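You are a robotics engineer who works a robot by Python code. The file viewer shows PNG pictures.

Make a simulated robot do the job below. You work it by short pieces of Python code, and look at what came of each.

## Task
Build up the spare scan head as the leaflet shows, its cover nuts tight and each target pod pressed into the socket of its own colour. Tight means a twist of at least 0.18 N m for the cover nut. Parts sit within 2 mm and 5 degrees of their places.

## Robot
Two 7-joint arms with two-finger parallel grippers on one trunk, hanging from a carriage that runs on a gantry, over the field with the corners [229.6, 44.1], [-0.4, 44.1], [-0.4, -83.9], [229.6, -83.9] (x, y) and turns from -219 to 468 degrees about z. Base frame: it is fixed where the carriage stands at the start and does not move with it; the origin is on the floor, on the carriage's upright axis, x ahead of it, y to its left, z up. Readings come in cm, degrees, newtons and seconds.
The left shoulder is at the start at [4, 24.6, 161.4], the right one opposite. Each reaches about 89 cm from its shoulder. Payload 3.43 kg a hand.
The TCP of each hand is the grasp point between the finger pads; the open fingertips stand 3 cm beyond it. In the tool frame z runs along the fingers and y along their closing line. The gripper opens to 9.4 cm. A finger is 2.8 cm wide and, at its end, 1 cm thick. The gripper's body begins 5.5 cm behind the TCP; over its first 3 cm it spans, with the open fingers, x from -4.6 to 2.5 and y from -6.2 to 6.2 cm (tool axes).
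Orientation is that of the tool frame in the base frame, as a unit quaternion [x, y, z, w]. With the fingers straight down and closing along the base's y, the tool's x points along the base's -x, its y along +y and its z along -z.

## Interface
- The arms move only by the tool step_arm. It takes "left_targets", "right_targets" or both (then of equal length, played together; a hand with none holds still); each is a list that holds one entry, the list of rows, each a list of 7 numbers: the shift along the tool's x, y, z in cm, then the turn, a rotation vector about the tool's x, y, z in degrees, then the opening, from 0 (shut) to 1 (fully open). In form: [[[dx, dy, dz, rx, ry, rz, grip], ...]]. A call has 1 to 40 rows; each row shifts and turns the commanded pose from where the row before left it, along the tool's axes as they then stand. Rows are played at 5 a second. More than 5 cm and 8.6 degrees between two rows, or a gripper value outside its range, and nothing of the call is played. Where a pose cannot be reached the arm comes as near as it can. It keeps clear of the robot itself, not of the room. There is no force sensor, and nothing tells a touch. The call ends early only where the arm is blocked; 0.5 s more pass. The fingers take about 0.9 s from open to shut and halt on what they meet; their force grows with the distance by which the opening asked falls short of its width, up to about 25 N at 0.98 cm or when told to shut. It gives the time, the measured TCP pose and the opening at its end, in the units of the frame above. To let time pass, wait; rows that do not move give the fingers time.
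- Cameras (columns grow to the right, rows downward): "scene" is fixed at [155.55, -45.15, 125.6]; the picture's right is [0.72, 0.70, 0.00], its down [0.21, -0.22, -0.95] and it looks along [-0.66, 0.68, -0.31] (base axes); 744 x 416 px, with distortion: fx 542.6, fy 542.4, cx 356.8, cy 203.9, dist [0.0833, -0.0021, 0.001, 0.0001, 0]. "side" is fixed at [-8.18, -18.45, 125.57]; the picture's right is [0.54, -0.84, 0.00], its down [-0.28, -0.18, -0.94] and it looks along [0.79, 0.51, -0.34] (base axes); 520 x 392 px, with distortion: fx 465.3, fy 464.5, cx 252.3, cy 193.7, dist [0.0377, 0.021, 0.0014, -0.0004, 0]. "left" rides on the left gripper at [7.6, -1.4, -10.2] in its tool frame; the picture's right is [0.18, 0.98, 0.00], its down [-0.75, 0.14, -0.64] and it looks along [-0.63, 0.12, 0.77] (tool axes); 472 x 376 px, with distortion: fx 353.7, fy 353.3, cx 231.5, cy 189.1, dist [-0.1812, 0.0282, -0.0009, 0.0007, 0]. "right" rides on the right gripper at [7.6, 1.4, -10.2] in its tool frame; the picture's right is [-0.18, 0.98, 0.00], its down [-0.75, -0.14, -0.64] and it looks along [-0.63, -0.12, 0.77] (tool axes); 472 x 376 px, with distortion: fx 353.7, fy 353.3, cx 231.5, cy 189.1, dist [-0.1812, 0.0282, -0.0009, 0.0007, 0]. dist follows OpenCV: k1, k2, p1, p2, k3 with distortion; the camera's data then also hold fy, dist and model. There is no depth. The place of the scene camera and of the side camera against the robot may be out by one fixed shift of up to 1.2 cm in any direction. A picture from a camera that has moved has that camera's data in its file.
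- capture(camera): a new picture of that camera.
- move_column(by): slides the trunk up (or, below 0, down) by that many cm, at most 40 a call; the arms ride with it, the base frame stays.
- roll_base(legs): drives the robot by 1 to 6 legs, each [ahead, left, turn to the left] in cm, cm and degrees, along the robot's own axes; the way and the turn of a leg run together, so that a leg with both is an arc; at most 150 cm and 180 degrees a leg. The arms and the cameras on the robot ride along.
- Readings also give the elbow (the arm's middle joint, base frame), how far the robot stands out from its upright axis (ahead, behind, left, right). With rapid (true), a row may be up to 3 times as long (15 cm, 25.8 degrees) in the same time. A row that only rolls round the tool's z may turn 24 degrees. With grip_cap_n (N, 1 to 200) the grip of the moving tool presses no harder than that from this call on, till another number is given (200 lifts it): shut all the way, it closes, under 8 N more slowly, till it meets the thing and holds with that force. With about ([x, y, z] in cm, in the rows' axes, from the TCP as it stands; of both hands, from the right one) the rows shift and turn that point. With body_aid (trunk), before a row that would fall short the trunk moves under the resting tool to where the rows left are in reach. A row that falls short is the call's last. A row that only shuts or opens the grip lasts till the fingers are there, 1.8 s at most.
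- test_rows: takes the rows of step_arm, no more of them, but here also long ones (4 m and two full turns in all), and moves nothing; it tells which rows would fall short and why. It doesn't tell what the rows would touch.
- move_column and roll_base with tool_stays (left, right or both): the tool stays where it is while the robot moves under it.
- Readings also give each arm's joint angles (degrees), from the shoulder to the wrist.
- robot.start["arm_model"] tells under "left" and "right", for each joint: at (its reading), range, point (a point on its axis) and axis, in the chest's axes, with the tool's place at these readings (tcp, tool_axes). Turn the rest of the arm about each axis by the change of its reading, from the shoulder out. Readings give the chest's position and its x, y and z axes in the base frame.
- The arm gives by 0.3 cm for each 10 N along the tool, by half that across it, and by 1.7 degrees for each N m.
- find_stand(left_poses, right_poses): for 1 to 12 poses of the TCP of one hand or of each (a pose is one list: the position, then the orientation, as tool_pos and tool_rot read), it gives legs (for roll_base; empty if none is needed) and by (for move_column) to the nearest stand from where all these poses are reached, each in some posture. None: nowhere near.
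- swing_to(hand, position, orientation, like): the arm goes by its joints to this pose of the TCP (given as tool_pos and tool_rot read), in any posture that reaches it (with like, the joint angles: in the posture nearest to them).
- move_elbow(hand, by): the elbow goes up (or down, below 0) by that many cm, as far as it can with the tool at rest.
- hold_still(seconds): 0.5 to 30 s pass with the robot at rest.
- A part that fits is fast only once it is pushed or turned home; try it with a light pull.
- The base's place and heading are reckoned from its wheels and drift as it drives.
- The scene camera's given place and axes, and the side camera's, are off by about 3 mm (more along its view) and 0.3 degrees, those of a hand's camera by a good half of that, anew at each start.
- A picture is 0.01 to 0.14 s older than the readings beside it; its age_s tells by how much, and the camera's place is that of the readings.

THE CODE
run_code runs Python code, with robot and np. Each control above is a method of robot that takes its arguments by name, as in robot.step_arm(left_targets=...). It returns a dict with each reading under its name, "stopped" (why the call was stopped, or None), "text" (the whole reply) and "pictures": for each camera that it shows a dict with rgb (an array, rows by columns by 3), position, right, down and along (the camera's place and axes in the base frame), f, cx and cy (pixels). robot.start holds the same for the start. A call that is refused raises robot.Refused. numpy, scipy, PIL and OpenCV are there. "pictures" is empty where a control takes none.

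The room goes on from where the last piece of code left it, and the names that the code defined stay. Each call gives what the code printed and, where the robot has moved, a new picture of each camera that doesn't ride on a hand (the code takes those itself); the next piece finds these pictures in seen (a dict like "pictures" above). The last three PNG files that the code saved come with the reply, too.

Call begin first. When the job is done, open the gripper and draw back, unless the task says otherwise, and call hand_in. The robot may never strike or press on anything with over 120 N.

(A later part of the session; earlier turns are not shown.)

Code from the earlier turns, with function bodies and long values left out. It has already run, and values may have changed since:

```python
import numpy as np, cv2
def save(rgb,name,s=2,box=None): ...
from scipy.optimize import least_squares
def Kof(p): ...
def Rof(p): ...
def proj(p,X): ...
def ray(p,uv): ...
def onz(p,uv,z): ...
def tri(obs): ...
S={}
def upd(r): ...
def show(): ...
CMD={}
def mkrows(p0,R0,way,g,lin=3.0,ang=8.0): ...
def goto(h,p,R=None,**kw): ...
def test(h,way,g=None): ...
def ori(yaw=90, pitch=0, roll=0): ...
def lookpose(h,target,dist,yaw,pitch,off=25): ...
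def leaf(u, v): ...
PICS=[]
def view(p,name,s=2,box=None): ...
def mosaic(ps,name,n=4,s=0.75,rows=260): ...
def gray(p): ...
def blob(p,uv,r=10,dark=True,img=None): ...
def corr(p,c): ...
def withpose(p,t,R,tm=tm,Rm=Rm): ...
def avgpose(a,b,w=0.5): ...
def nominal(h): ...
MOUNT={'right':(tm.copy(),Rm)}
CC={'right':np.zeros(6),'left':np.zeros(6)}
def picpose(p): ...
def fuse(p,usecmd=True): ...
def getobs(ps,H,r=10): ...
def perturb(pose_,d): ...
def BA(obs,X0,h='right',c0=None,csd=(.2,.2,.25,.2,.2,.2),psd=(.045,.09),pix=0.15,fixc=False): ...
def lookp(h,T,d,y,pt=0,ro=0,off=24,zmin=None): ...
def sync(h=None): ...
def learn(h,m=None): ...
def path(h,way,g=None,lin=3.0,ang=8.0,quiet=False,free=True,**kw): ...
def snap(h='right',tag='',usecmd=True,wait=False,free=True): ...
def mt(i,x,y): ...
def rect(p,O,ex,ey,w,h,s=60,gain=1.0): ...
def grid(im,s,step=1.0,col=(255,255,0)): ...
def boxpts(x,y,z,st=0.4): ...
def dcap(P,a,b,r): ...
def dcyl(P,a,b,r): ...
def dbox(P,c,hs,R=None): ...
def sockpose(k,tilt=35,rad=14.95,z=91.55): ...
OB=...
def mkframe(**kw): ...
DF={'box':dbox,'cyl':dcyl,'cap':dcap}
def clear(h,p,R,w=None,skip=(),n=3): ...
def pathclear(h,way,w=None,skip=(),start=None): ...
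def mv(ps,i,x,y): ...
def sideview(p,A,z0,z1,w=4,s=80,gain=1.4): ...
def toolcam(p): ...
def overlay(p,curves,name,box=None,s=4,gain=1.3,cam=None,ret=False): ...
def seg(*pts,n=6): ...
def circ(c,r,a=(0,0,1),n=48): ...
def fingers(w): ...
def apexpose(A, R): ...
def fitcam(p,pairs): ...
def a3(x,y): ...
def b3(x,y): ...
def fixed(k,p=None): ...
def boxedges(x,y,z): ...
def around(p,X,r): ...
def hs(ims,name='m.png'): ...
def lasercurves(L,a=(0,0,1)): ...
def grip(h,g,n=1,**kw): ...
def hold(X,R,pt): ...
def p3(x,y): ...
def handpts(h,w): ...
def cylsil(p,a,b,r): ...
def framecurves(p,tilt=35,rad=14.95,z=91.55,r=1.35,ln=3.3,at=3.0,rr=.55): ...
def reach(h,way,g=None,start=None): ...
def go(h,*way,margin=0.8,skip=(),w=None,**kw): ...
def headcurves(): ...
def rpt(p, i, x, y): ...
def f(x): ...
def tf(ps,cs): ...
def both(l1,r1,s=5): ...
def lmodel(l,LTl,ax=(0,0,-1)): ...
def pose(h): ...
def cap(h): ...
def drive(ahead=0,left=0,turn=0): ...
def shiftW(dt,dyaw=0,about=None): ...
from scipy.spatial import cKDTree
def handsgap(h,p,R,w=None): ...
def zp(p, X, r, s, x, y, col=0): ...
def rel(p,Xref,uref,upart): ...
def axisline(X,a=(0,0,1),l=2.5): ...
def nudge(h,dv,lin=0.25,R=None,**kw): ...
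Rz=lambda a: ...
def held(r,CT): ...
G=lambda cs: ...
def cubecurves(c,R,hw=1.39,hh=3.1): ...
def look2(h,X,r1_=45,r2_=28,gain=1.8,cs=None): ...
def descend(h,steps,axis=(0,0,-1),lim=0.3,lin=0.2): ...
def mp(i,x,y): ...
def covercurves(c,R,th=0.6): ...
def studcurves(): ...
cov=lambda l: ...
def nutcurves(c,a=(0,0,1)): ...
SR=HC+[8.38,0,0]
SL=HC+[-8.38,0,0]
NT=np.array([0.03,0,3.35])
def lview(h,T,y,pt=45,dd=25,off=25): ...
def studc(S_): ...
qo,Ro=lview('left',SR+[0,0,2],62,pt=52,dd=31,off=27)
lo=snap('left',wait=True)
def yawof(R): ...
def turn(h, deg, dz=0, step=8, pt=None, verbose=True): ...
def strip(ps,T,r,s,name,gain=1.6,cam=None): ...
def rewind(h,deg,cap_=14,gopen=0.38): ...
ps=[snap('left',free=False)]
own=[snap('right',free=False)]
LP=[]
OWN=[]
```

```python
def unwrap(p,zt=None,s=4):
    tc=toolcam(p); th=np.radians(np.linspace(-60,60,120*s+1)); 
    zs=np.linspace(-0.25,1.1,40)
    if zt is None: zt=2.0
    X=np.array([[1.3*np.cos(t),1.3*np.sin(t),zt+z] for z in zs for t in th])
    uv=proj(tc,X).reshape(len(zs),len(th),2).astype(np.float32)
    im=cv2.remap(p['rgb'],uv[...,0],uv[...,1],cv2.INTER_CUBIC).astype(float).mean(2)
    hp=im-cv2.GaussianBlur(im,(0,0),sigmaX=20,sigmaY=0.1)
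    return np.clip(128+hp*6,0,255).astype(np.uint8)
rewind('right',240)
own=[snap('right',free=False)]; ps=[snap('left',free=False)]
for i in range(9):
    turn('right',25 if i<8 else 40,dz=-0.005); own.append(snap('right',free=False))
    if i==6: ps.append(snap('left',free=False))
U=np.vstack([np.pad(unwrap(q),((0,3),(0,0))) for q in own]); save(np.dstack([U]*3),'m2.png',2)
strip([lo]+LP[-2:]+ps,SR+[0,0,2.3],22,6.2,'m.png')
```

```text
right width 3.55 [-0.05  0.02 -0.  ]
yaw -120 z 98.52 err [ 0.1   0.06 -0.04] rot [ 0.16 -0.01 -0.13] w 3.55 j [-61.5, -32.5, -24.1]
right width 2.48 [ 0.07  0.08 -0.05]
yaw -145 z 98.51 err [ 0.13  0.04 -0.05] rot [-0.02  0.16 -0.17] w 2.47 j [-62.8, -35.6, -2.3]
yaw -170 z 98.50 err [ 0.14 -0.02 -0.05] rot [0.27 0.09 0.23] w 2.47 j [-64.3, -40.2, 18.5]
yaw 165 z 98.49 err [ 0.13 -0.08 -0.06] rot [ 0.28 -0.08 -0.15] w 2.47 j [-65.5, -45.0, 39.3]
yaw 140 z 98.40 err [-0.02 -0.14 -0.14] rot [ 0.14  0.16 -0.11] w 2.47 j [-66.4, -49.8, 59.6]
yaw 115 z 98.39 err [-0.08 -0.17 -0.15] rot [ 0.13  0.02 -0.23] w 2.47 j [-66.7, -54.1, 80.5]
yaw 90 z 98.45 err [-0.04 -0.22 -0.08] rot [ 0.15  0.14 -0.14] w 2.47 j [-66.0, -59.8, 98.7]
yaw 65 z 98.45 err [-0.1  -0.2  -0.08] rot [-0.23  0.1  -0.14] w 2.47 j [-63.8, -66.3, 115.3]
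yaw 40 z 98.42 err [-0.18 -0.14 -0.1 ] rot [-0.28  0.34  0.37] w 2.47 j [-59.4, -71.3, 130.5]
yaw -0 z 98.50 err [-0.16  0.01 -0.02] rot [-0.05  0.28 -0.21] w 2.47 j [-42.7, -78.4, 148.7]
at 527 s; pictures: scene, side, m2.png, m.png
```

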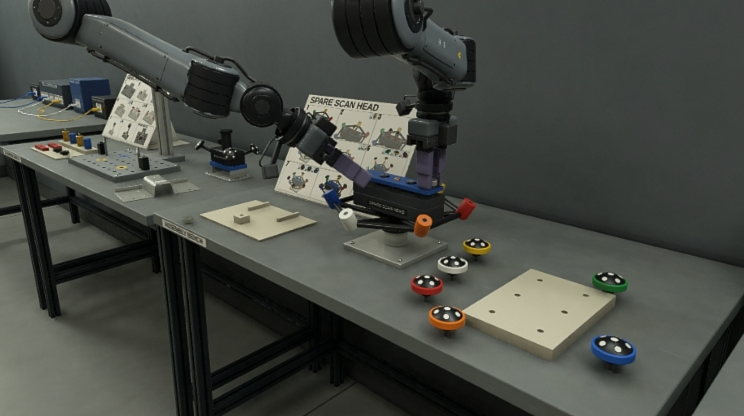

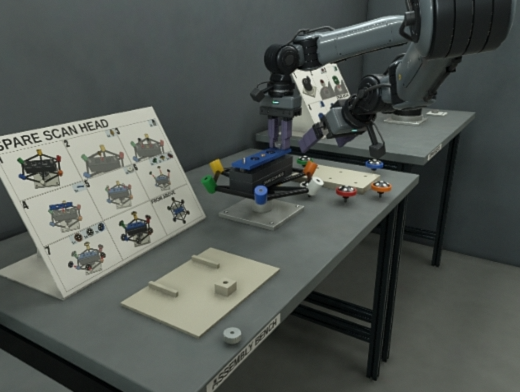

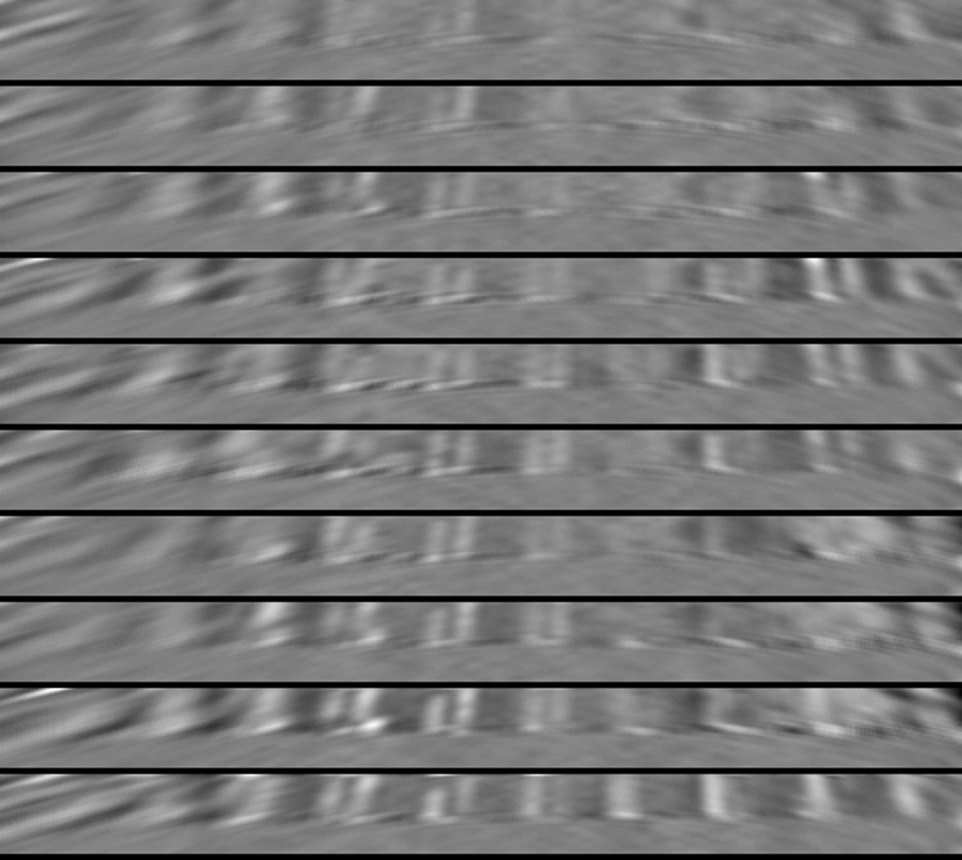

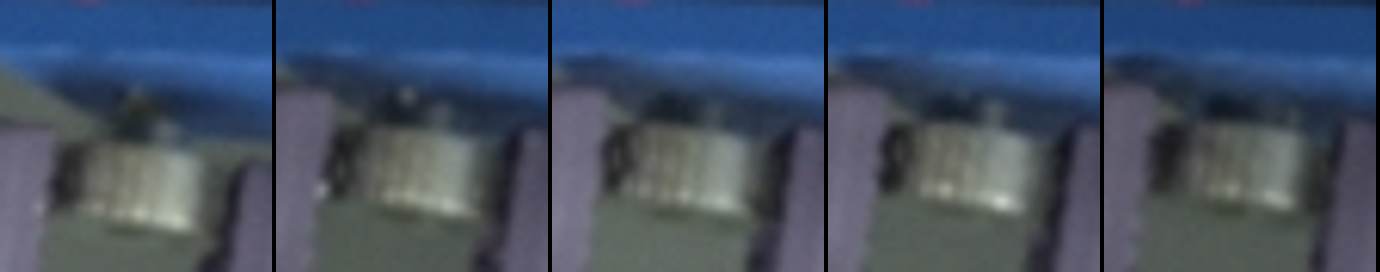

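```python
def stroke(h,n=8,deg=30,dz=-0.005,obs=None):
    own=[snap(h,free=False)]
    for i in range(n):
        if not turn(h,deg,dz=dz): break
        own.append(snap(h,free=False))
    U=np.vstack([np.pad(unwrap(q,1.8),((0,3),(0,0))) for q in own]); save(np.dstack([U]*3),'m2.png',2)
    return own
rewind('right',240); ps=[snap('left',free=False)]
own=stroke('right'); ps.append(snap('left',free=False))
strip([lo]+LP[-2:]+ps,SR+[0,0,2.3],22,6.2,'m.png')
```

```text
right width 3.54 [-0.02 -0.07  0.14]
yaw -120 z 98.56 err [-0.06 -0.23  0.04] rot [-0.09 -0.02  0.02] w 3.54 j [-61.6, -32.1, -23.4]
right width 2.45 [-0.01 -0.07  0.12]
yaw -150 z 98.63 err [-0.02 -0.05  0.12] rot [-0.06 -0.08 -0.32] w 2.45 j [-63.8, -37.1, 2.1]
yaw 180 z 98.49 err [ 0.   -0.01 -0.02] rot [-0.06  0.18 -0.09] w 2.45 j [-65.3, -42.3, 26.8]
yaw 150 z 98.48 err [ 0.01  0.01 -0.02] rot [ 0.12  0.17 -0.11] w 2.45 j [-66.3, -48.1, 51.3]
yaw 120 z 98.48 err [ 0.02  0.01 -0.02] rot [ 0.03  0.09 -0.14] w 2.45 j [-66.7, -53.5, 75.9]
yaw 90 z 98.56 err [-0.11  0.01  0.07] rot [ 0.23  0.06 -0.14] w 2.45 j [-65.6, -60.5, 97.9]
yaw 60 z 98.55 err [-0.09  0.01  0.06] rot [-0.04  0.48 -0.39] w 2.45 j [-63.2, -66.9, 118.8]
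yaw 30 z 98.53 err [-0.08  0.02  0.05] rot [-0.11  0.28 -0.18] w 2.45 j [-55.2, -74.1, 134.4]
yaw 0 z 98.53 err [-0.09  0.01  0.05] rot [0.06 0.28 0.14] w 2.45 j [-43.7, -78.0, 149.6]
at 545 s; pictures: scene, side, m2.png, m.png
```

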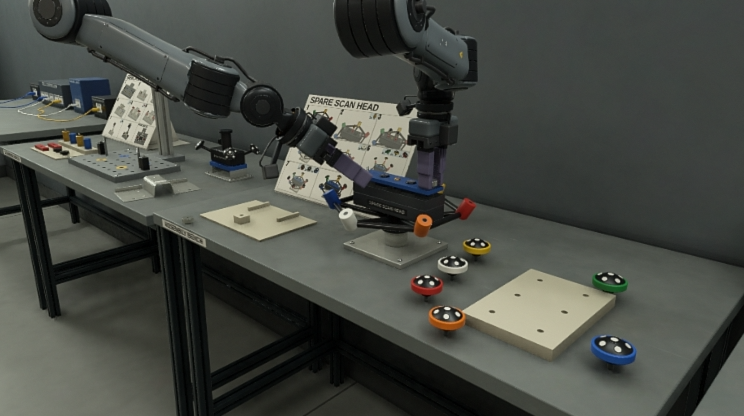

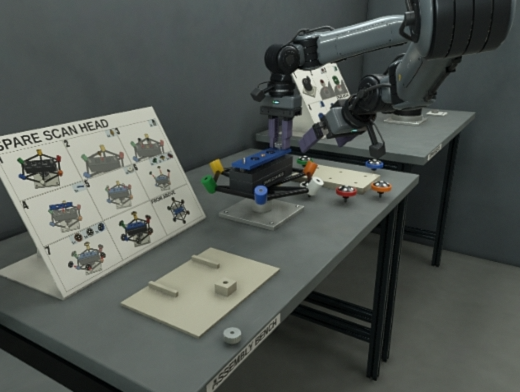

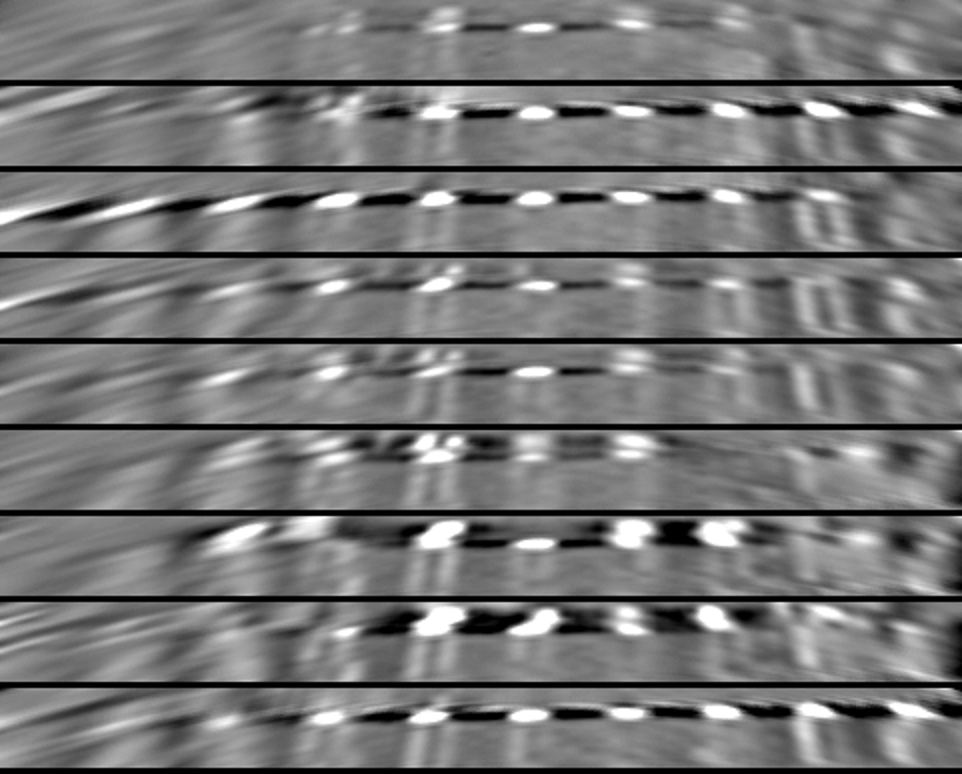

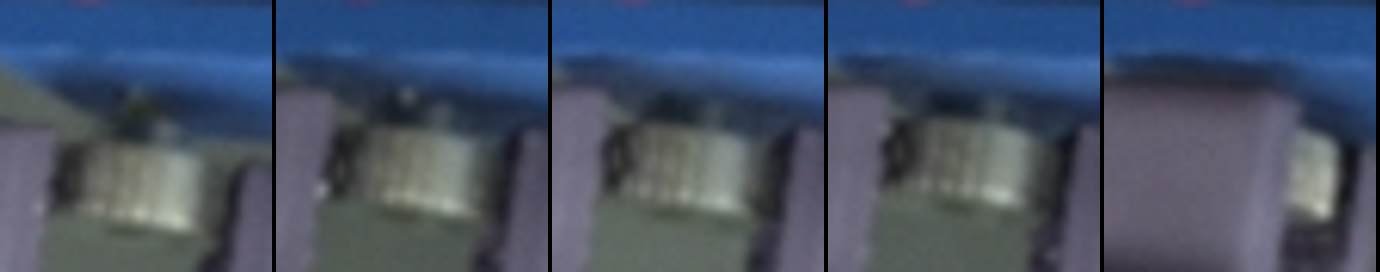

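```python
rewind('right',240); ps=[snap('left',free=False)]
own=stroke('right',n=6,dz=0); ps.append(snap('left',free=False))
strip([lo]+LP[-2:]+ps,SR+[0,0,2.3],22,6.2,'m.png')
```

```text
right width 3.58 [-0.08 -0.    0.04]
yaw -120 z 98.54 err [-0.01  0.03  0.06] rot [-0.05  0.14  0.18] w 3.58 j [-61.9, -32.7, -24.8]
right width 2.49 [-0.07  0.08  0.07]
yaw -150 z 98.54 err [-0.04  0.04  0.06] rot [-0.01  0.17  0.15] w 2.49 j [-63.3, -37.0, 1.3]
yaw -180 z 98.54 err [-0.05  0.    0.06] rot [-0.06  0.18  0.37] w 2.49 j [-65.2, -42.4, 26.3]
yaw 150 z 98.61 err [-0.01  0.05  0.13] rot [0.09 0.06 0.11] w 2.49 j [-66.4, -48.3, 51.0]
yaw 120 z 98.61 err [0.01 0.01 0.13] rot [-0.17  0.2   0.02] w 2.48 j [-66.8, -54.5, 74.5]
yaw 90 z 98.61 err [-0.02 -0.02  0.13] rot [-0.34 -0.02  0.02] w 2.48 j [-66.4, -60.6, 98.0]
yaw 60 z 98.65 err [-0.05 -0.02  0.17] rot [-0.04  0.48 -0.39] w 2.48 j [-62.6, -67.9, 117.2]
at 561 s; pictures: scene, side, m2.png, m.png
```

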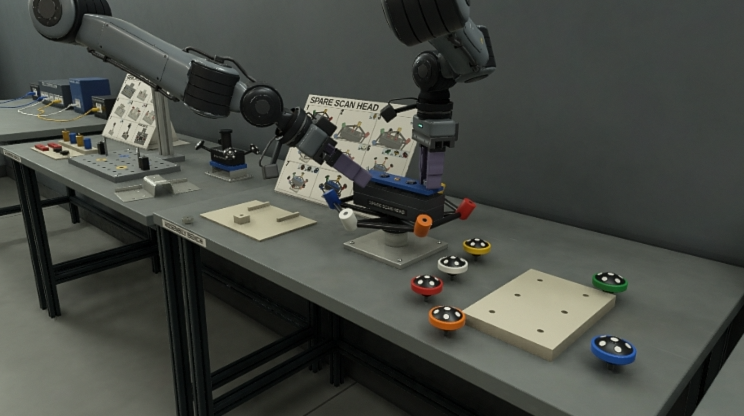

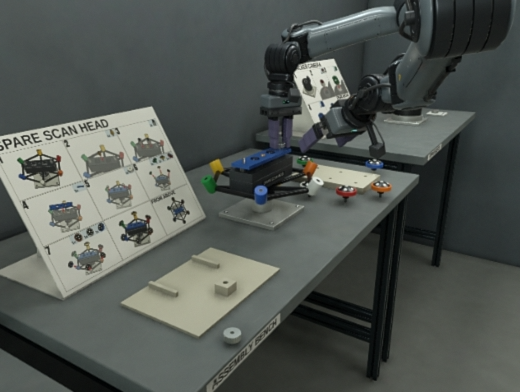

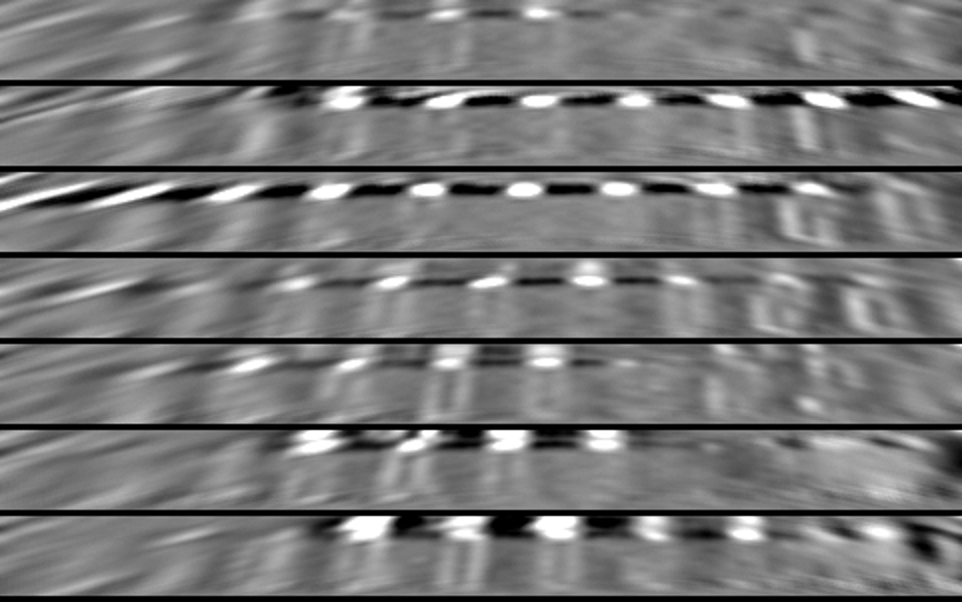

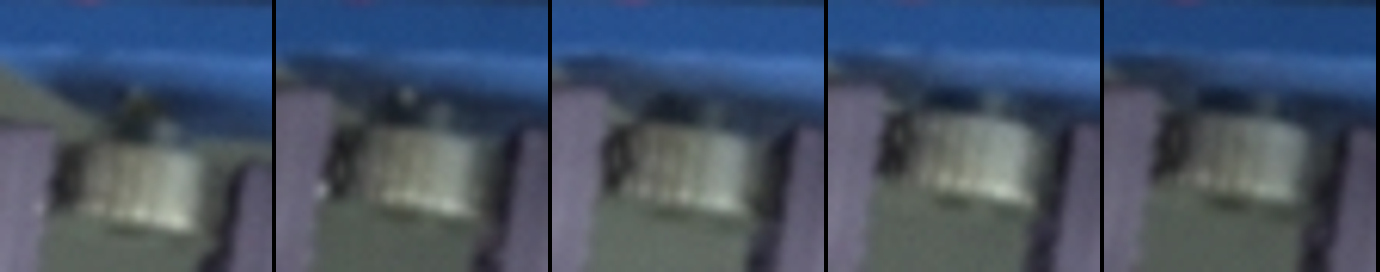

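```python
rewind('right',180,cap_=200)
own=stroke('right',n=12,deg=5,dz=0)
```

```text
right width 3.59 [-0.03 -0.01  0.15]
yaw -120 z 98.51 err [ 0.03 -0.04  0.03] rot [0.11 0.09 0.28] w 3.59 j [-61.7, -32.5, -24.2]
right width 2.42 [ 0.01 -0.02  0.03]
yaw -124 z 98.51 err [ 0.   -0.03  0.03] rot [-0.04 -0.12  0.71] w 2.42 j [-62.0, -33.2, -20.3]
yaw -129 z 98.51 err [ 0.01 -0.03  0.03] rot [-0.09 -0.01  0.69] w 2.42 j [-62.4, -34.0, -16.1]
yaw -134 z 98.51 err [ 0.02 -0.03  0.03] rot [0.12 0.09 0.56] w 2.42 j [-62.7, -34.8, -11.9]
yaw -139 z 98.51 err [ 0.02 -0.03  0.03] rot [0.01 0.05 0.73] w 2.42 j [-63.1, -35.7, -7.7]
yaw -144 z 98.51 err [ 0.01 -0.05  0.03] rot [0.02 0.05 0.66] w 2.42 j [-63.4, -36.6, -3.5]
yaw -150 z 98.51 err [ 0.01 -0.05  0.03] rot [ 0.16 -0.02  0.4 ] w 2.42 j [-63.8, -37.6, 1.1]
yaw -154 z 98.51 err [ 0.03 -0.05  0.03] rot [0.03 0.06 0.68] w 2.42 j [-63.7, -37.2, 5.9]
yaw -159 z 98.51 err [ 0.05 -0.04  0.03] rot [0.03 0.06 0.53] w 2.5 j [-63.9, -38.1, 10.1]
yaw -165 z 98.51 err [ 0.05 -0.05  0.03] rot [-0.19  0.03  0.2 ] w 2.5 j [-64.6, -38.9, 14.6]
yaw -169 z 98.51 err [ 0.05 -0.05  0.03] rot [-0.19  0.05  0.58] w 2.5 j [-64.7, -39.7, 18.5]
yaw -174 z 98.51 err [ 0.06 -0.06  0.03] rot [-0.19  0.29  0.87] w 2.5 j [-64.9, -40.5, 22.3]
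yaw -179 z 98.51 err [ 0.07 -0.08  0.03] rot [-0.06  0.3   0.59] w 2.5 j [-65.1, -41.5, 26.7]
at 575 s; pictures: scene, side, m2.png
```

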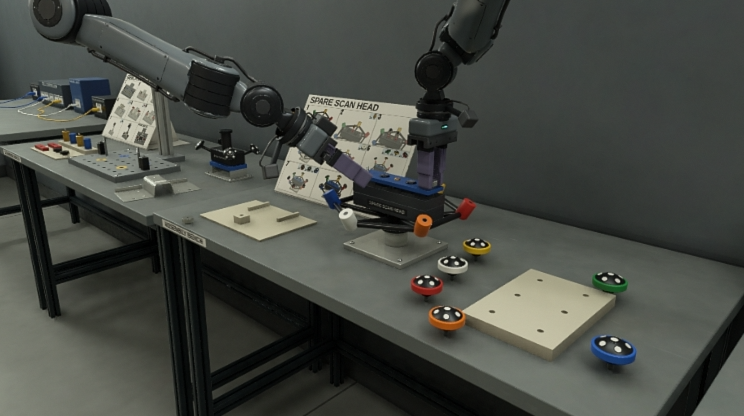

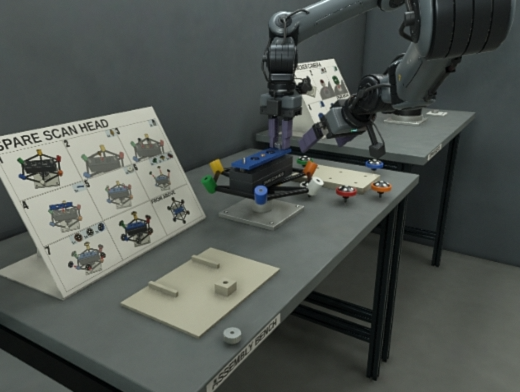

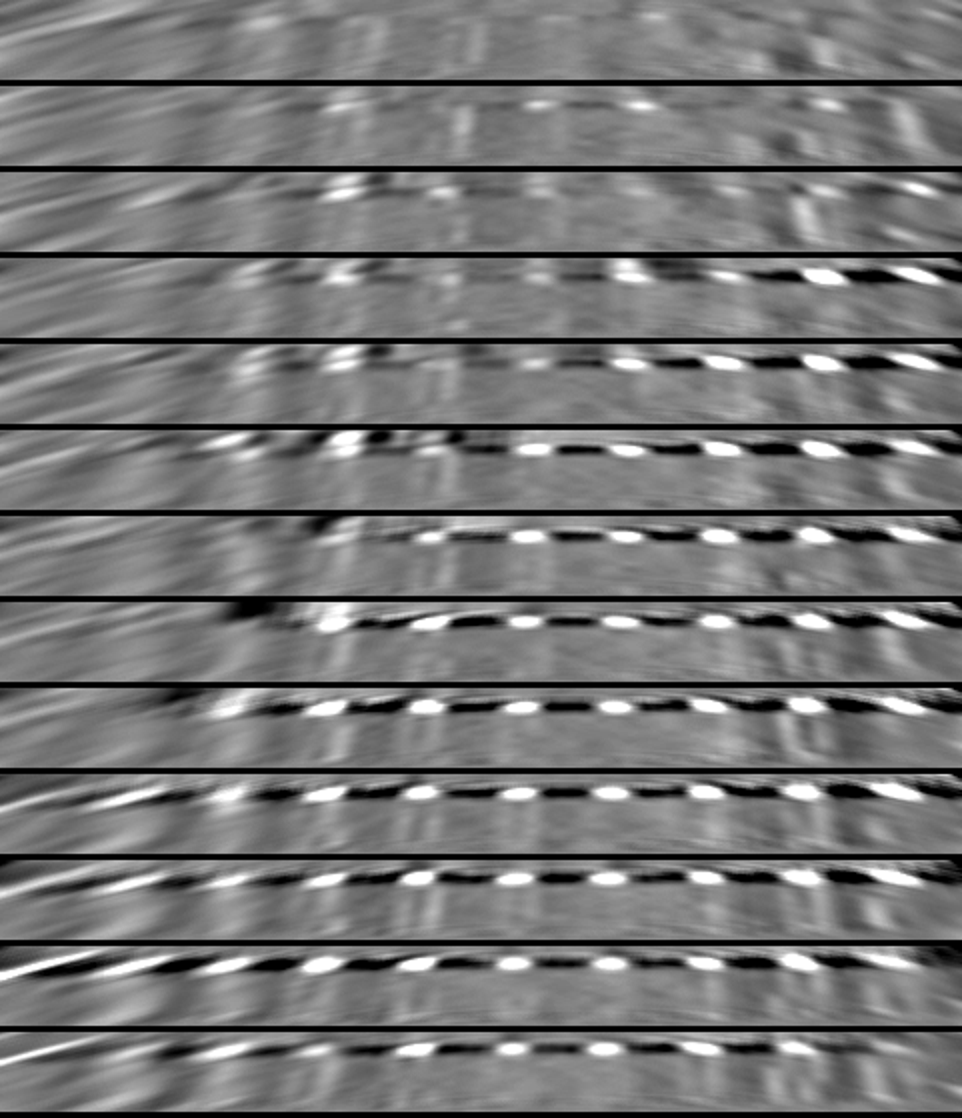

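```python
def bluemask(im):
    f=im.astype(float); return (f[...,2]>f[...,0]*1.7+8)&(f[...,2]>f[...,1]*1.2)
def relmotion(a,b,name=None):
    # small camera motion from a to b, from tracked background features
    ga=cv2.cvtColor(a['rgb'],cv2.COLOR_RGB2GRAY); gb=cv2.cvtColor(b['rgb'],cv2.COLOR_RGB2GRAY)
    m=np.zeros(ga.shape,np.uint8); m[6:215,6:-6]=255
    for p in(a,b):
        tc=toolcam(p)
        for sg in(1,-1):
            pts=boxpts((-1.6,1.6),(p['w']/2-0.2,p['w']/2+1.9),(-2.5,3.1),0.8)*[1,sg,1]
            cv2.fillConvexPoly(m,cv2.convexHull(np.round(proj(tc,pts)).astype(np.int32)),0)
        cv2.fillConvexPoly(m,cv2.convexHull(np.round(proj(tc,np.vstack([circ((0,0,1.5),1.6),circ((0,0,3.2),1.6)]))).astype(np.int32)),0)
    m=cv2.erode(m,np.ones((13,13),np.uint8))
    f0=cv2.goodFeaturesToTrack(ga,150,0.01,7,mask=m,blockSize=5)
    f1,st,er=cv2.calcOpticalFlowPyrLK(ga,gb,f0,None,winSize=(13,13),maxLevel=1,criteria=(3,50,1e-3))
    f0=f0[st[:,0]==1,0]; f1=f1[st[:,0]==1,0]
    X=[]
    for u in f0:
        dr=ray(a,u); t=0.
        for it in range(60):
            Pw=(a['position']+t*dr)[None]; dd=min(DF[o[0]](Pw,*o[1:])[0] for k,o in OB.items())
            if dd<0.15 or t>120: break
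            t+=dd
        X.append(a['position']+min(t,120)*dr)
    X=np.array(X); base=proj(a,X)
    t0,R0_=a['fused']
    def f(x):
        q=corr(withpose(a,*perturb((t0,R0_),x),*MOUNT[a['h']]),CC[a['h']])
        return np.r_[((proj(q,X)-base)-(f1-f0)).ravel()/0.08,x[:3]/0.15,x[3:5]/0.25]
    s=least_squares(f,np.zeros(6),loss='soft_l1'); sd_=np.sqrt(np.diag(np.linalg.inv(s.jac.T@s.jac)))
    print(len(X),'features; motion',s.x.round(3),'sd',sd_.round(3),'med res',np.median(np.abs(f(s.x)[:-5]))*0.08)
    return s.x
a=own[-1]; a2=snap('right',free=False,wait=True)
grip('right',0.38,2); b=snap('right',free=False,wait=True)
relmotion(a,a2); x=relmotion(a2,b); print('twist about',-x[5]/1.7)
print(np.degrees((pose('right')[1]*CMD['right'][1].inv()).as_rotvec()))
hs([a2['rgb'][:260],b['rgb'][:260]])
```

```text
right width 3.53 [ 0.15 -0.12  0.2 ]
63 features; motion [ 0.01  0.    0.02 -0.04  0.02 -0.44] sd [0.   0.   0.   0.02 0.03 0.01] med res 0.210675822004319
62 features; motion [ 0.04 -0.05 -0.03 -0.33 -0.34 -0.09] sd [0.01 0.   0.01 0.02 0.04 0.01] med res 0.458796910874419
twist about 0.05245041711433604
[-0.41 -0.05  0.37]
at 578 s; pictures: scene, side, m.png
```

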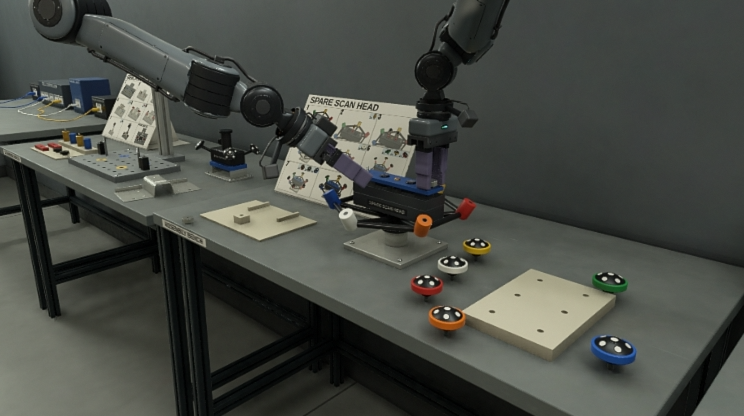

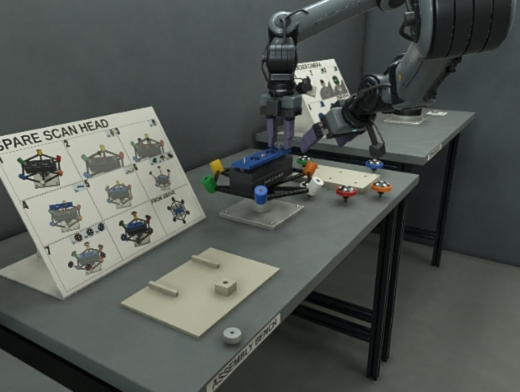

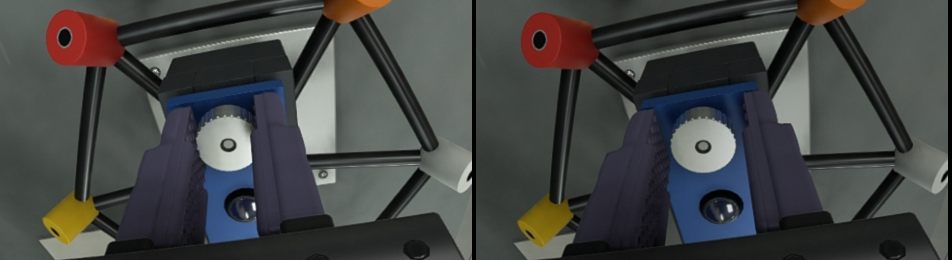

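```python
def phase(p,zt=1.8):
    U=unwrap(p,zt).astype(float)[:,140:400]-128; th=np.linspace(-60,60,481)[140:400]
    z=(U*np.exp(-2j*np.pi*th/12)).sum(1); k=np.argmax(np.abs(z)); zz=z[max(0,k-1):k+2].sum()
    return (-np.degrees(np.angle(zz))/30)%12
def lagrun(h,n,deg=5,closed=True):
    out=[];ph=[phase(snap(h,free=False))]
    for i in range(n):
        turn(h,deg,verbose=False); p=snap(h,free=False)
        e1=np.degrees((pose(h)[1]*CMD[h][1].inv()).as_rotvec())[2]; e2=np.degrees((picpose(p)[1]*CMD[h][1].inv()).as_rotvec())[2]
        out.append((e1,e2)); ph.append(phase(p))
    out=np.array(out); sl=(np.diff(ph)+9)%12-9
    print('lag',out[:,0].round(2),'mean',out.mean(0).round(2)); print('slip',sl.round(1))
    return out,sl
turn('right',-60); base0=lagrun('right',12)
turn('right',-60); grip('right',0.0,2,grip_cap_n=200); run1=lagrun('right',12)
```

```text
yaw -120 z 98.68 err [ 0.09 -0.08  0.2 ] rot [-0.09 -0.02  0.28] w 3.53 j [-61.8, -31.9, -23.7]
lag [ 0.05  0.08 -0.21 -0.25  0.04  0.04 -0.16  0.06  0.08  0.12  0.18  0.25] mean [0.02 0.06]
slip [-5.1 -4.5 -3.8 -5.2 -4.8 -7.  -7.3  0.5 -6.6 -4.5 -4.2 -5.1]
yaw -120 z 98.62 err [ 0.04 -0.07  0.14] rot [ 0.02 -0.22  0.28] w 3.53 j [-61.6, -31.9, -23.4]
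right width 2.46 [-0.01 -0.14  0.13]
lag [0.72 0.59 0.67 0.26 0.3  0.76 0.68 0.42 0.76 0.23 0.07 0.71] mean [0.51 0.53]
slip [-4.5 -3.5 -4.4 -5.3 -4.8 -4.2 -2.5 -4.7 -4.1 -5.3 -4.6 -5.4]
at 596 s; pictures: scene, side
```

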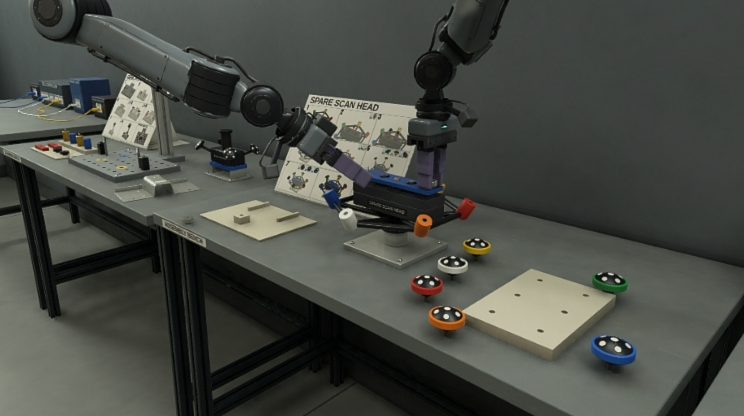

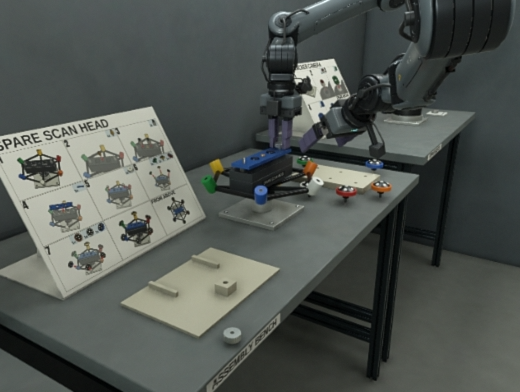

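```python
last=PICS[-13:]
U=np.vstack([np.pad(unwrap(q,1.8),((0,3),(0,0))) for q in last]); save(np.dstack([U]*3),'m2.png',2)
print([round(phase(q),1) for q in own]); print([round(phase(q),1) for q in last])
print([q['w'] for q in last])
```

```text
[np.float64(9.3), np.float64(7.9), np.float64(7.3), np.float64(7.0), np.float64(6.8), np.float64(6.6), np.float64(6.1), np.float64(5.6), np.float64(5.0), np.float64(4.5), np.float64(4.3), np.float64(4.2), np.float64(3.7)]
[np.float64(2.5), np.float64(10.0), np.float64(6.5), np.float64(2.0), np.float64(8.8), np.float64(3.9), np.float64(11.8), np.float64(9.2), np.float64(4.5), np.float64(0.4), np.float64(7.1), np.float64(2.5), np.float64(9.1)]
[2.46, 2.47, 2.48, 2.48, 2.47, 2.45, 2.45, 2.45, 2.47, 2.49, 2.49, 2.49, 2.44]
at 596 s; pictures: m2.png
```

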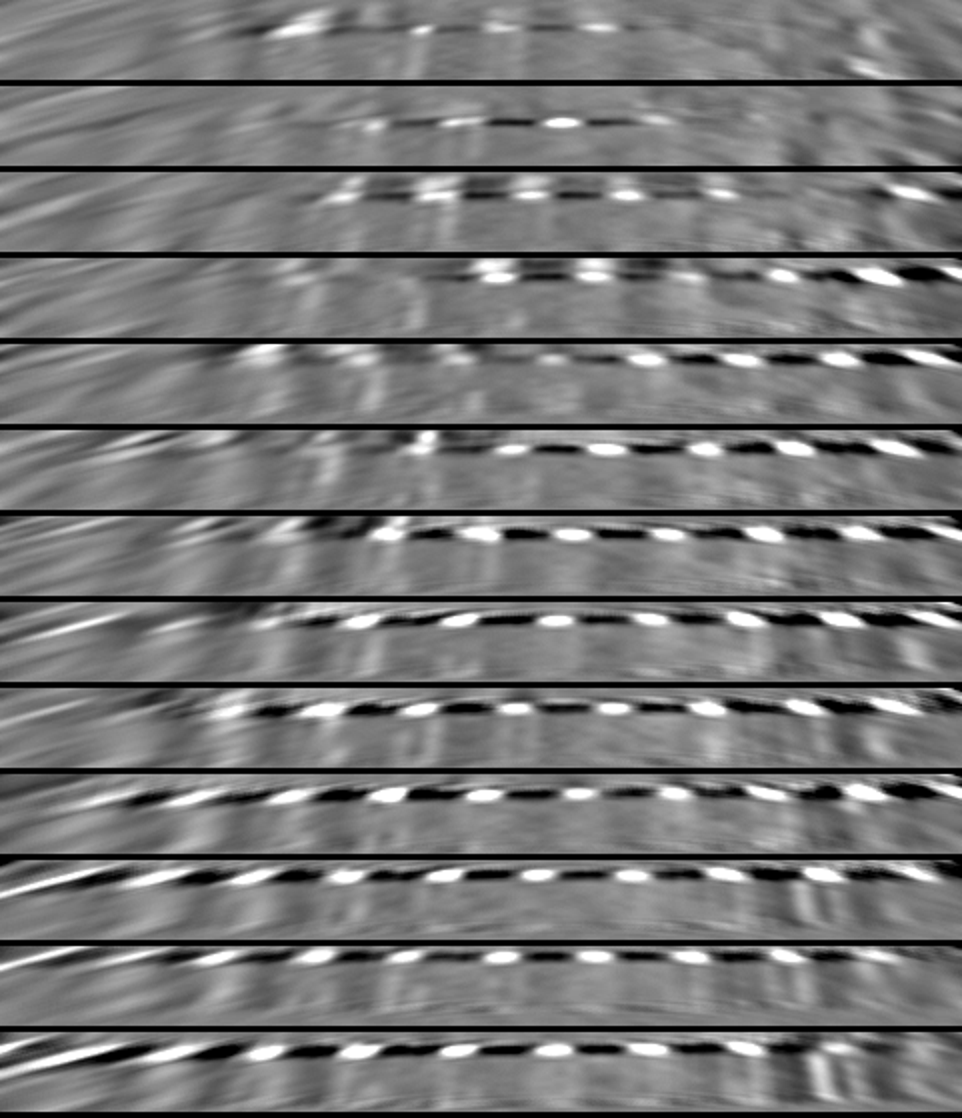

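```python
grip('right',0.42,2); nudge('right',[0,0,5],lin=1.2)
OB['nutR']=('cyl',SR+[0,0,1.7],SR+[0,0,3.25],1.32)
go('right',([102,34,105],ori(160,15)),g=1.0)
NB=np.array([39.7,15.5,80.0])
go('left',([72,20,102],ori(62,35)),([48,18,96],ori(60,5)),(NB+[0,0,10],ori(60,0)),g=0.45); a=snap('left',wait=True)
go('left',(NB+[0,0,7],ori(110,0))); b=snap('left',wait=True)
hs([overlay(q,nutcurves(NB),None,around(q,NB+[0,0,1],70),5,ret=True) for q in(a,b)])
```

```text
right width 3.93 [ 0.12 -0.07  0.06]
right at [ 93.88  38.65 103.59] err [0.02 0.02 0.11] rot [-0.06 -0.16  0.14] w 3.93
right at [102.13  33.88 105.07] err [ 0.13 -0.12  0.07] rot [-0.19 -0.15  0.27] w 9.41
left at [39.65 15.66 89.86] err [-0.05  0.16 -0.14] rot [ 0.07 -0.35 -0.16] w 4.26
left at [39.63 15.52 86.97] err [-0.07  0.02 -0.03] rot [-0.39 -0.15  0.04] w 4.26
at 607 s; pictures: scene, side, m.png
```

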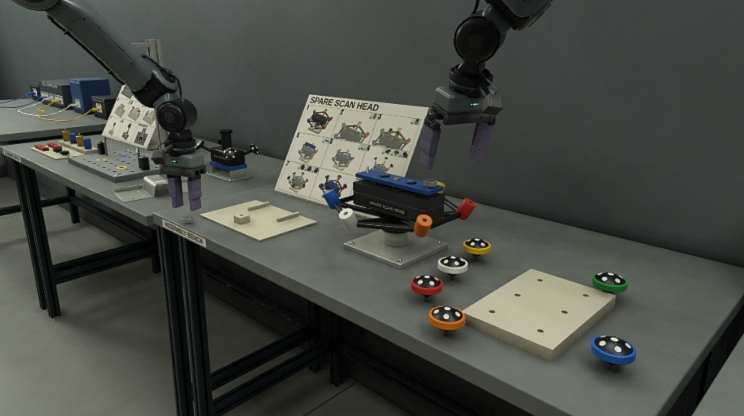

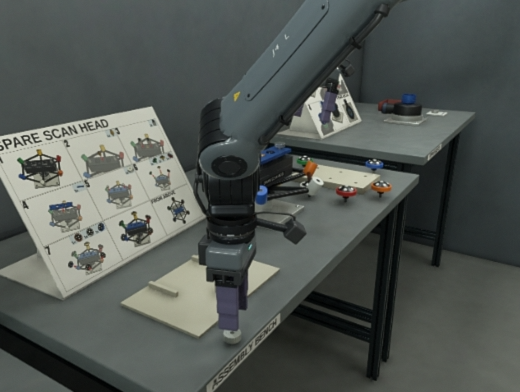

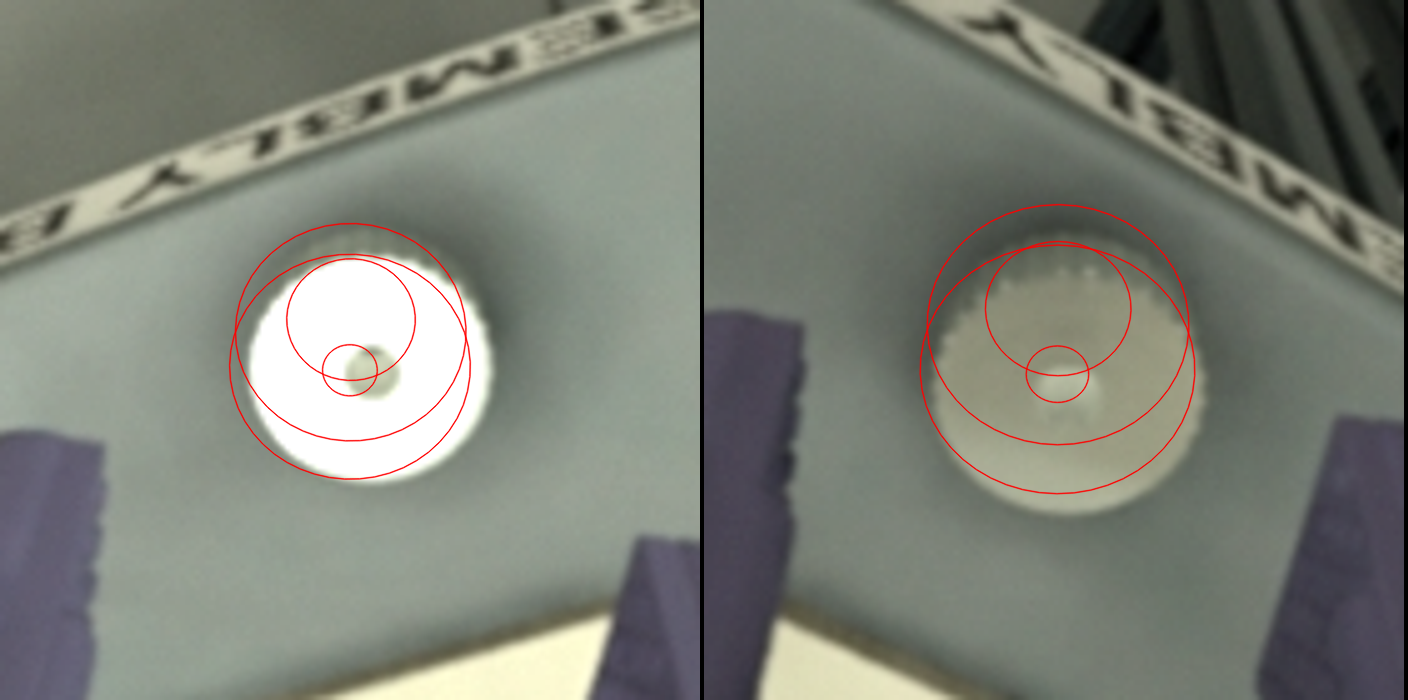

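```python
Xa=onz(a,zp(a,NB+[0,0,1],70,5,372,372),81.5); Xb=onz(b,zp(b,NB+[0,0,1],70,5,1069,396,1),81.5); print(Xa,Xb)
NB=np.r_[(Xa+Xb)[:2]/2,80.0]; Rg=ori(90,0); OB.pop('nutB')
go('left',(NB+[0,0,5.5],Rg),lin=1); go('left',(NB+[0,0,3.35],Rg),lin=0.7,skip=('table',)); a=snap('left',wait=True)
grip('left',0.0,2,grip_cap_n=6); grip('left',0.0,1,grip_cap_n=14); b=snap('left',free=False)
go('left',(NB+[0,0,4.5],Rg),lin=0.7,skip=('table',)); c=snap('left',wait=True)
NT=np.array([0,0,3.35])
hs([overlay(q,nutcurves(NT,(0,0,-1)),None,around(toolcam(q),NT-[0,0,1],55),4.2,cam=toolcam(q),ret=True) for q in(a,b,c)])
base=[([50,20,97],Rg),([68,30,103],Rg),(SL+[0,0,8],Rg),(SL+[0,0,6],Rg)]
for seq in ([130,160,180,200,220],[60,20,-20,-50,-70,-90,-110]):
    print(reach('left',base+[(SL+[0,0,5.5],ori(y,0)) for y in seq]))
```

```text
[39.47 15.61 81.5 ] [39.48 15.64 81.5 ]
left at [39.52 15.73 85.38] err [ 0.04  0.1  -0.12] rot [ 0.08  0.08 -0.32] w 4.26
left at [39.59 15.82 83.27] err [ 0.11  0.19 -0.08] rot [ 0.08  0.08 -0.32] w 4.26
left width 2.52 [ 0.07  0.13 -0.09]
left width 2.47 [ 0.07  0.13 -0.09]
left at [39.44 15.68 84.39] err [-0.04  0.05 -0.11] rot [ 0.08  0.08 -0.32] w 2.47
(True, 'every row is in reach')
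(True, 'every row is in reach')
at 614 s; pictures: scene, side, m.png
```

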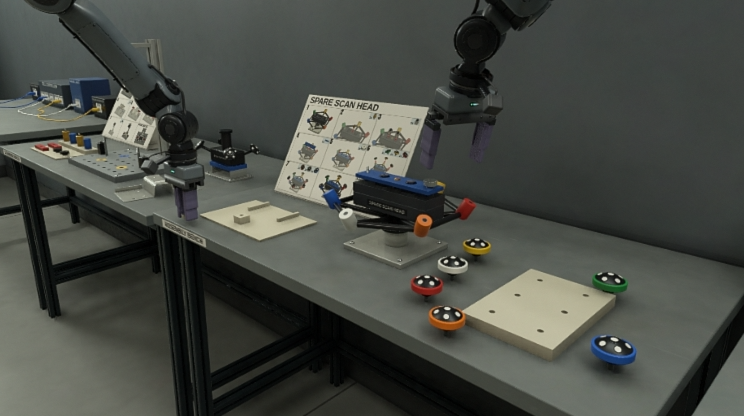

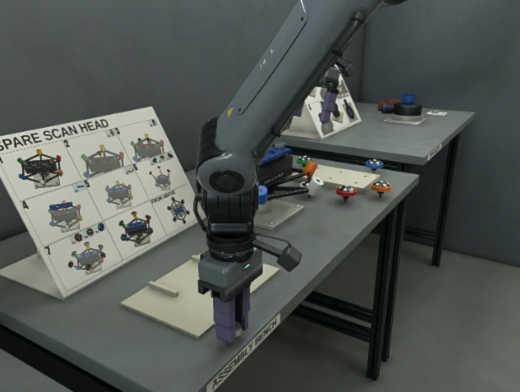

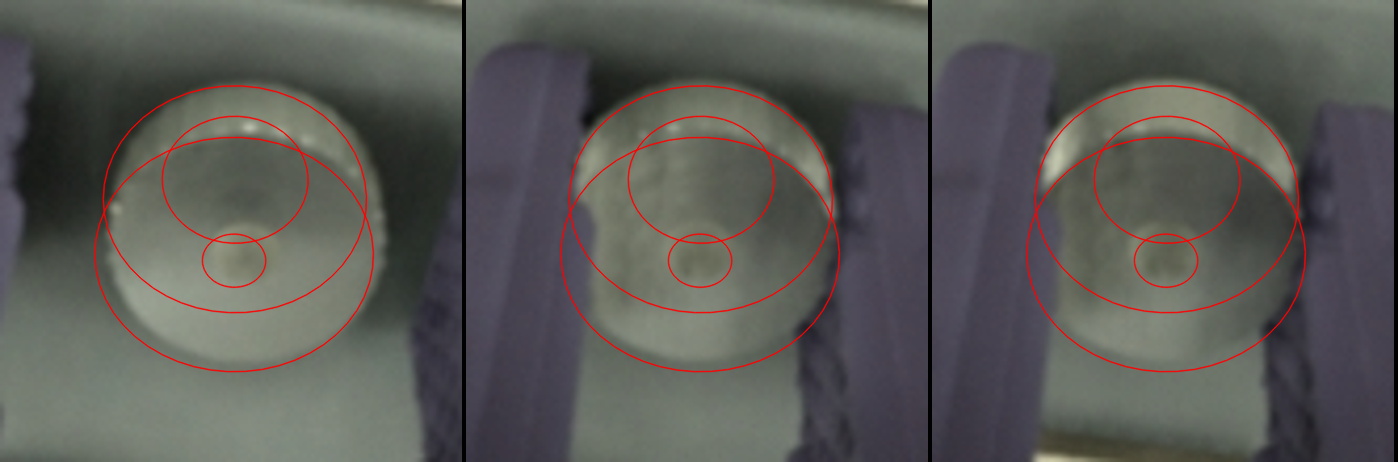

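```python
NT=np.array([0.1,0,3.33]); Ri=ori(180,0)
go('left',([44,18,92],Rg),([66,28,103],Rg),lin=2)
go('left',(SL+[-1,-3,9],ori(140,0)),(hold(SL+[0,0,5.5],Ri,NT),Ri),lin=2,ang=8); snap('left',wait=True)
go('left',(hold(SL+[0,0,3.5],Ri,NT),Ri),lin=0.7,margin=0.3); l1=snap('left',wait=True)
qa,Ra=lview('right',SL+[0,0,3],175,pt=48,dd=27); qm,Rm_=lview('right',SL+[0,0,3],138,pt=48,dd=28); qb,Rb=lview('right',SL+[0,0,3],102,pt=48)
gaps=[round(handsgap('right',*x),1) for x in((qa,Ra),(qm,Rm_),(qb,Rb))]; print(gaps); assert min(gaps)>2
go('right',([97,36,105],ori(170,40)),(qa,Ra),ang=7); ra=snap('right',wait=True)
go('right',(qm,Rm_),(qb,Rb),ang=7); rb=snap('right',wait=True)
T=SL+[0,0,3]
hs([overlay(q,tf(l1['fused'],nutcurves(NT,(0,0,-1)))[:2]+G(studc(SL)),None,around(q,T,30),11,gain=1.6,ret=True) for q in(ra,rb)])
print(l1['fused'][0],S['left_joint angles'])
```

```text
left at [ 66.09  28.12 103.16] err [0.09 0.12 0.16] rot [-0.08  0.08  0.32] w 2.47
left at [ 77.1   38.64 102.34] err [-0.04  0.07  0.01] rot [-0.23  0.    0.23] w 2.47
left at [ 77.09  38.61 100.42] err [-0.05  0.04  0.09] rot [-0.23  0.    0.  ] w 2.47
[np.float64(4.1), np.float64(6.3), np.float64(4.8)]
right at [ 90.21  36.81 103.45] err [0.06 0.07 0.09] rot [-0.08  0.1   0.02] w 9.41
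right at [ 78.95  27.57 102.78] err [-0.07 -0.01  0.01] rot [-0.13  0.09 -0.05] w 9.41
[ 77.11  38.64 100.46] [9.8, -2.9, -27.4, 73.5, -18.2, -83.3, 135.4]
at 629 s; pictures: scene, side, m.png
```

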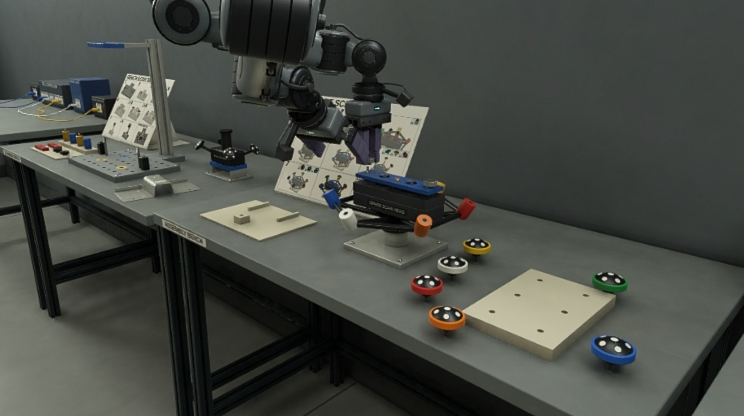

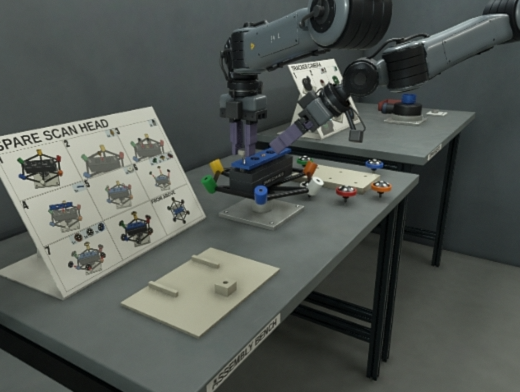

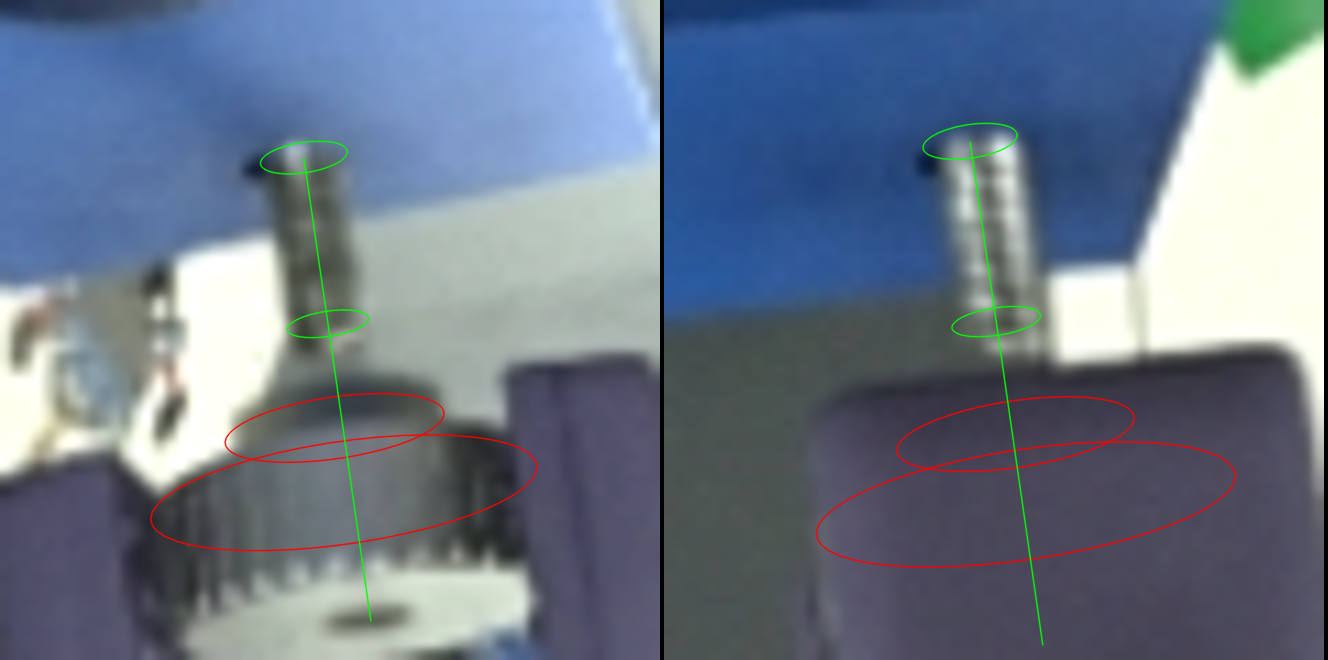

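```python
go('right',(qm,Rm_),ang=7); rm=snap('right',wait=True)
fo=tf(l1['fused'],[seg((1.4,2.2,0),(1.4,2.2,3),(-1.4,2.2,3),(-1.4,2.2,0))])
hs([overlay(q,tf(l1['fused'],nutcurves(NT,(0,0,-1)))+fo+G(studc(SL)),None,around(q,T+[0,0,.4],34),10,gain=1.6,ret=True) for q in(rm,rb)])
```

```text
right at [ 87.08  28.65 103.7 ] err [-0.03  0.01  0.04] rot [ 0.02 -0.37 -0.02] w 9.41
at 631 s; pictures: scene, side, m.png
```

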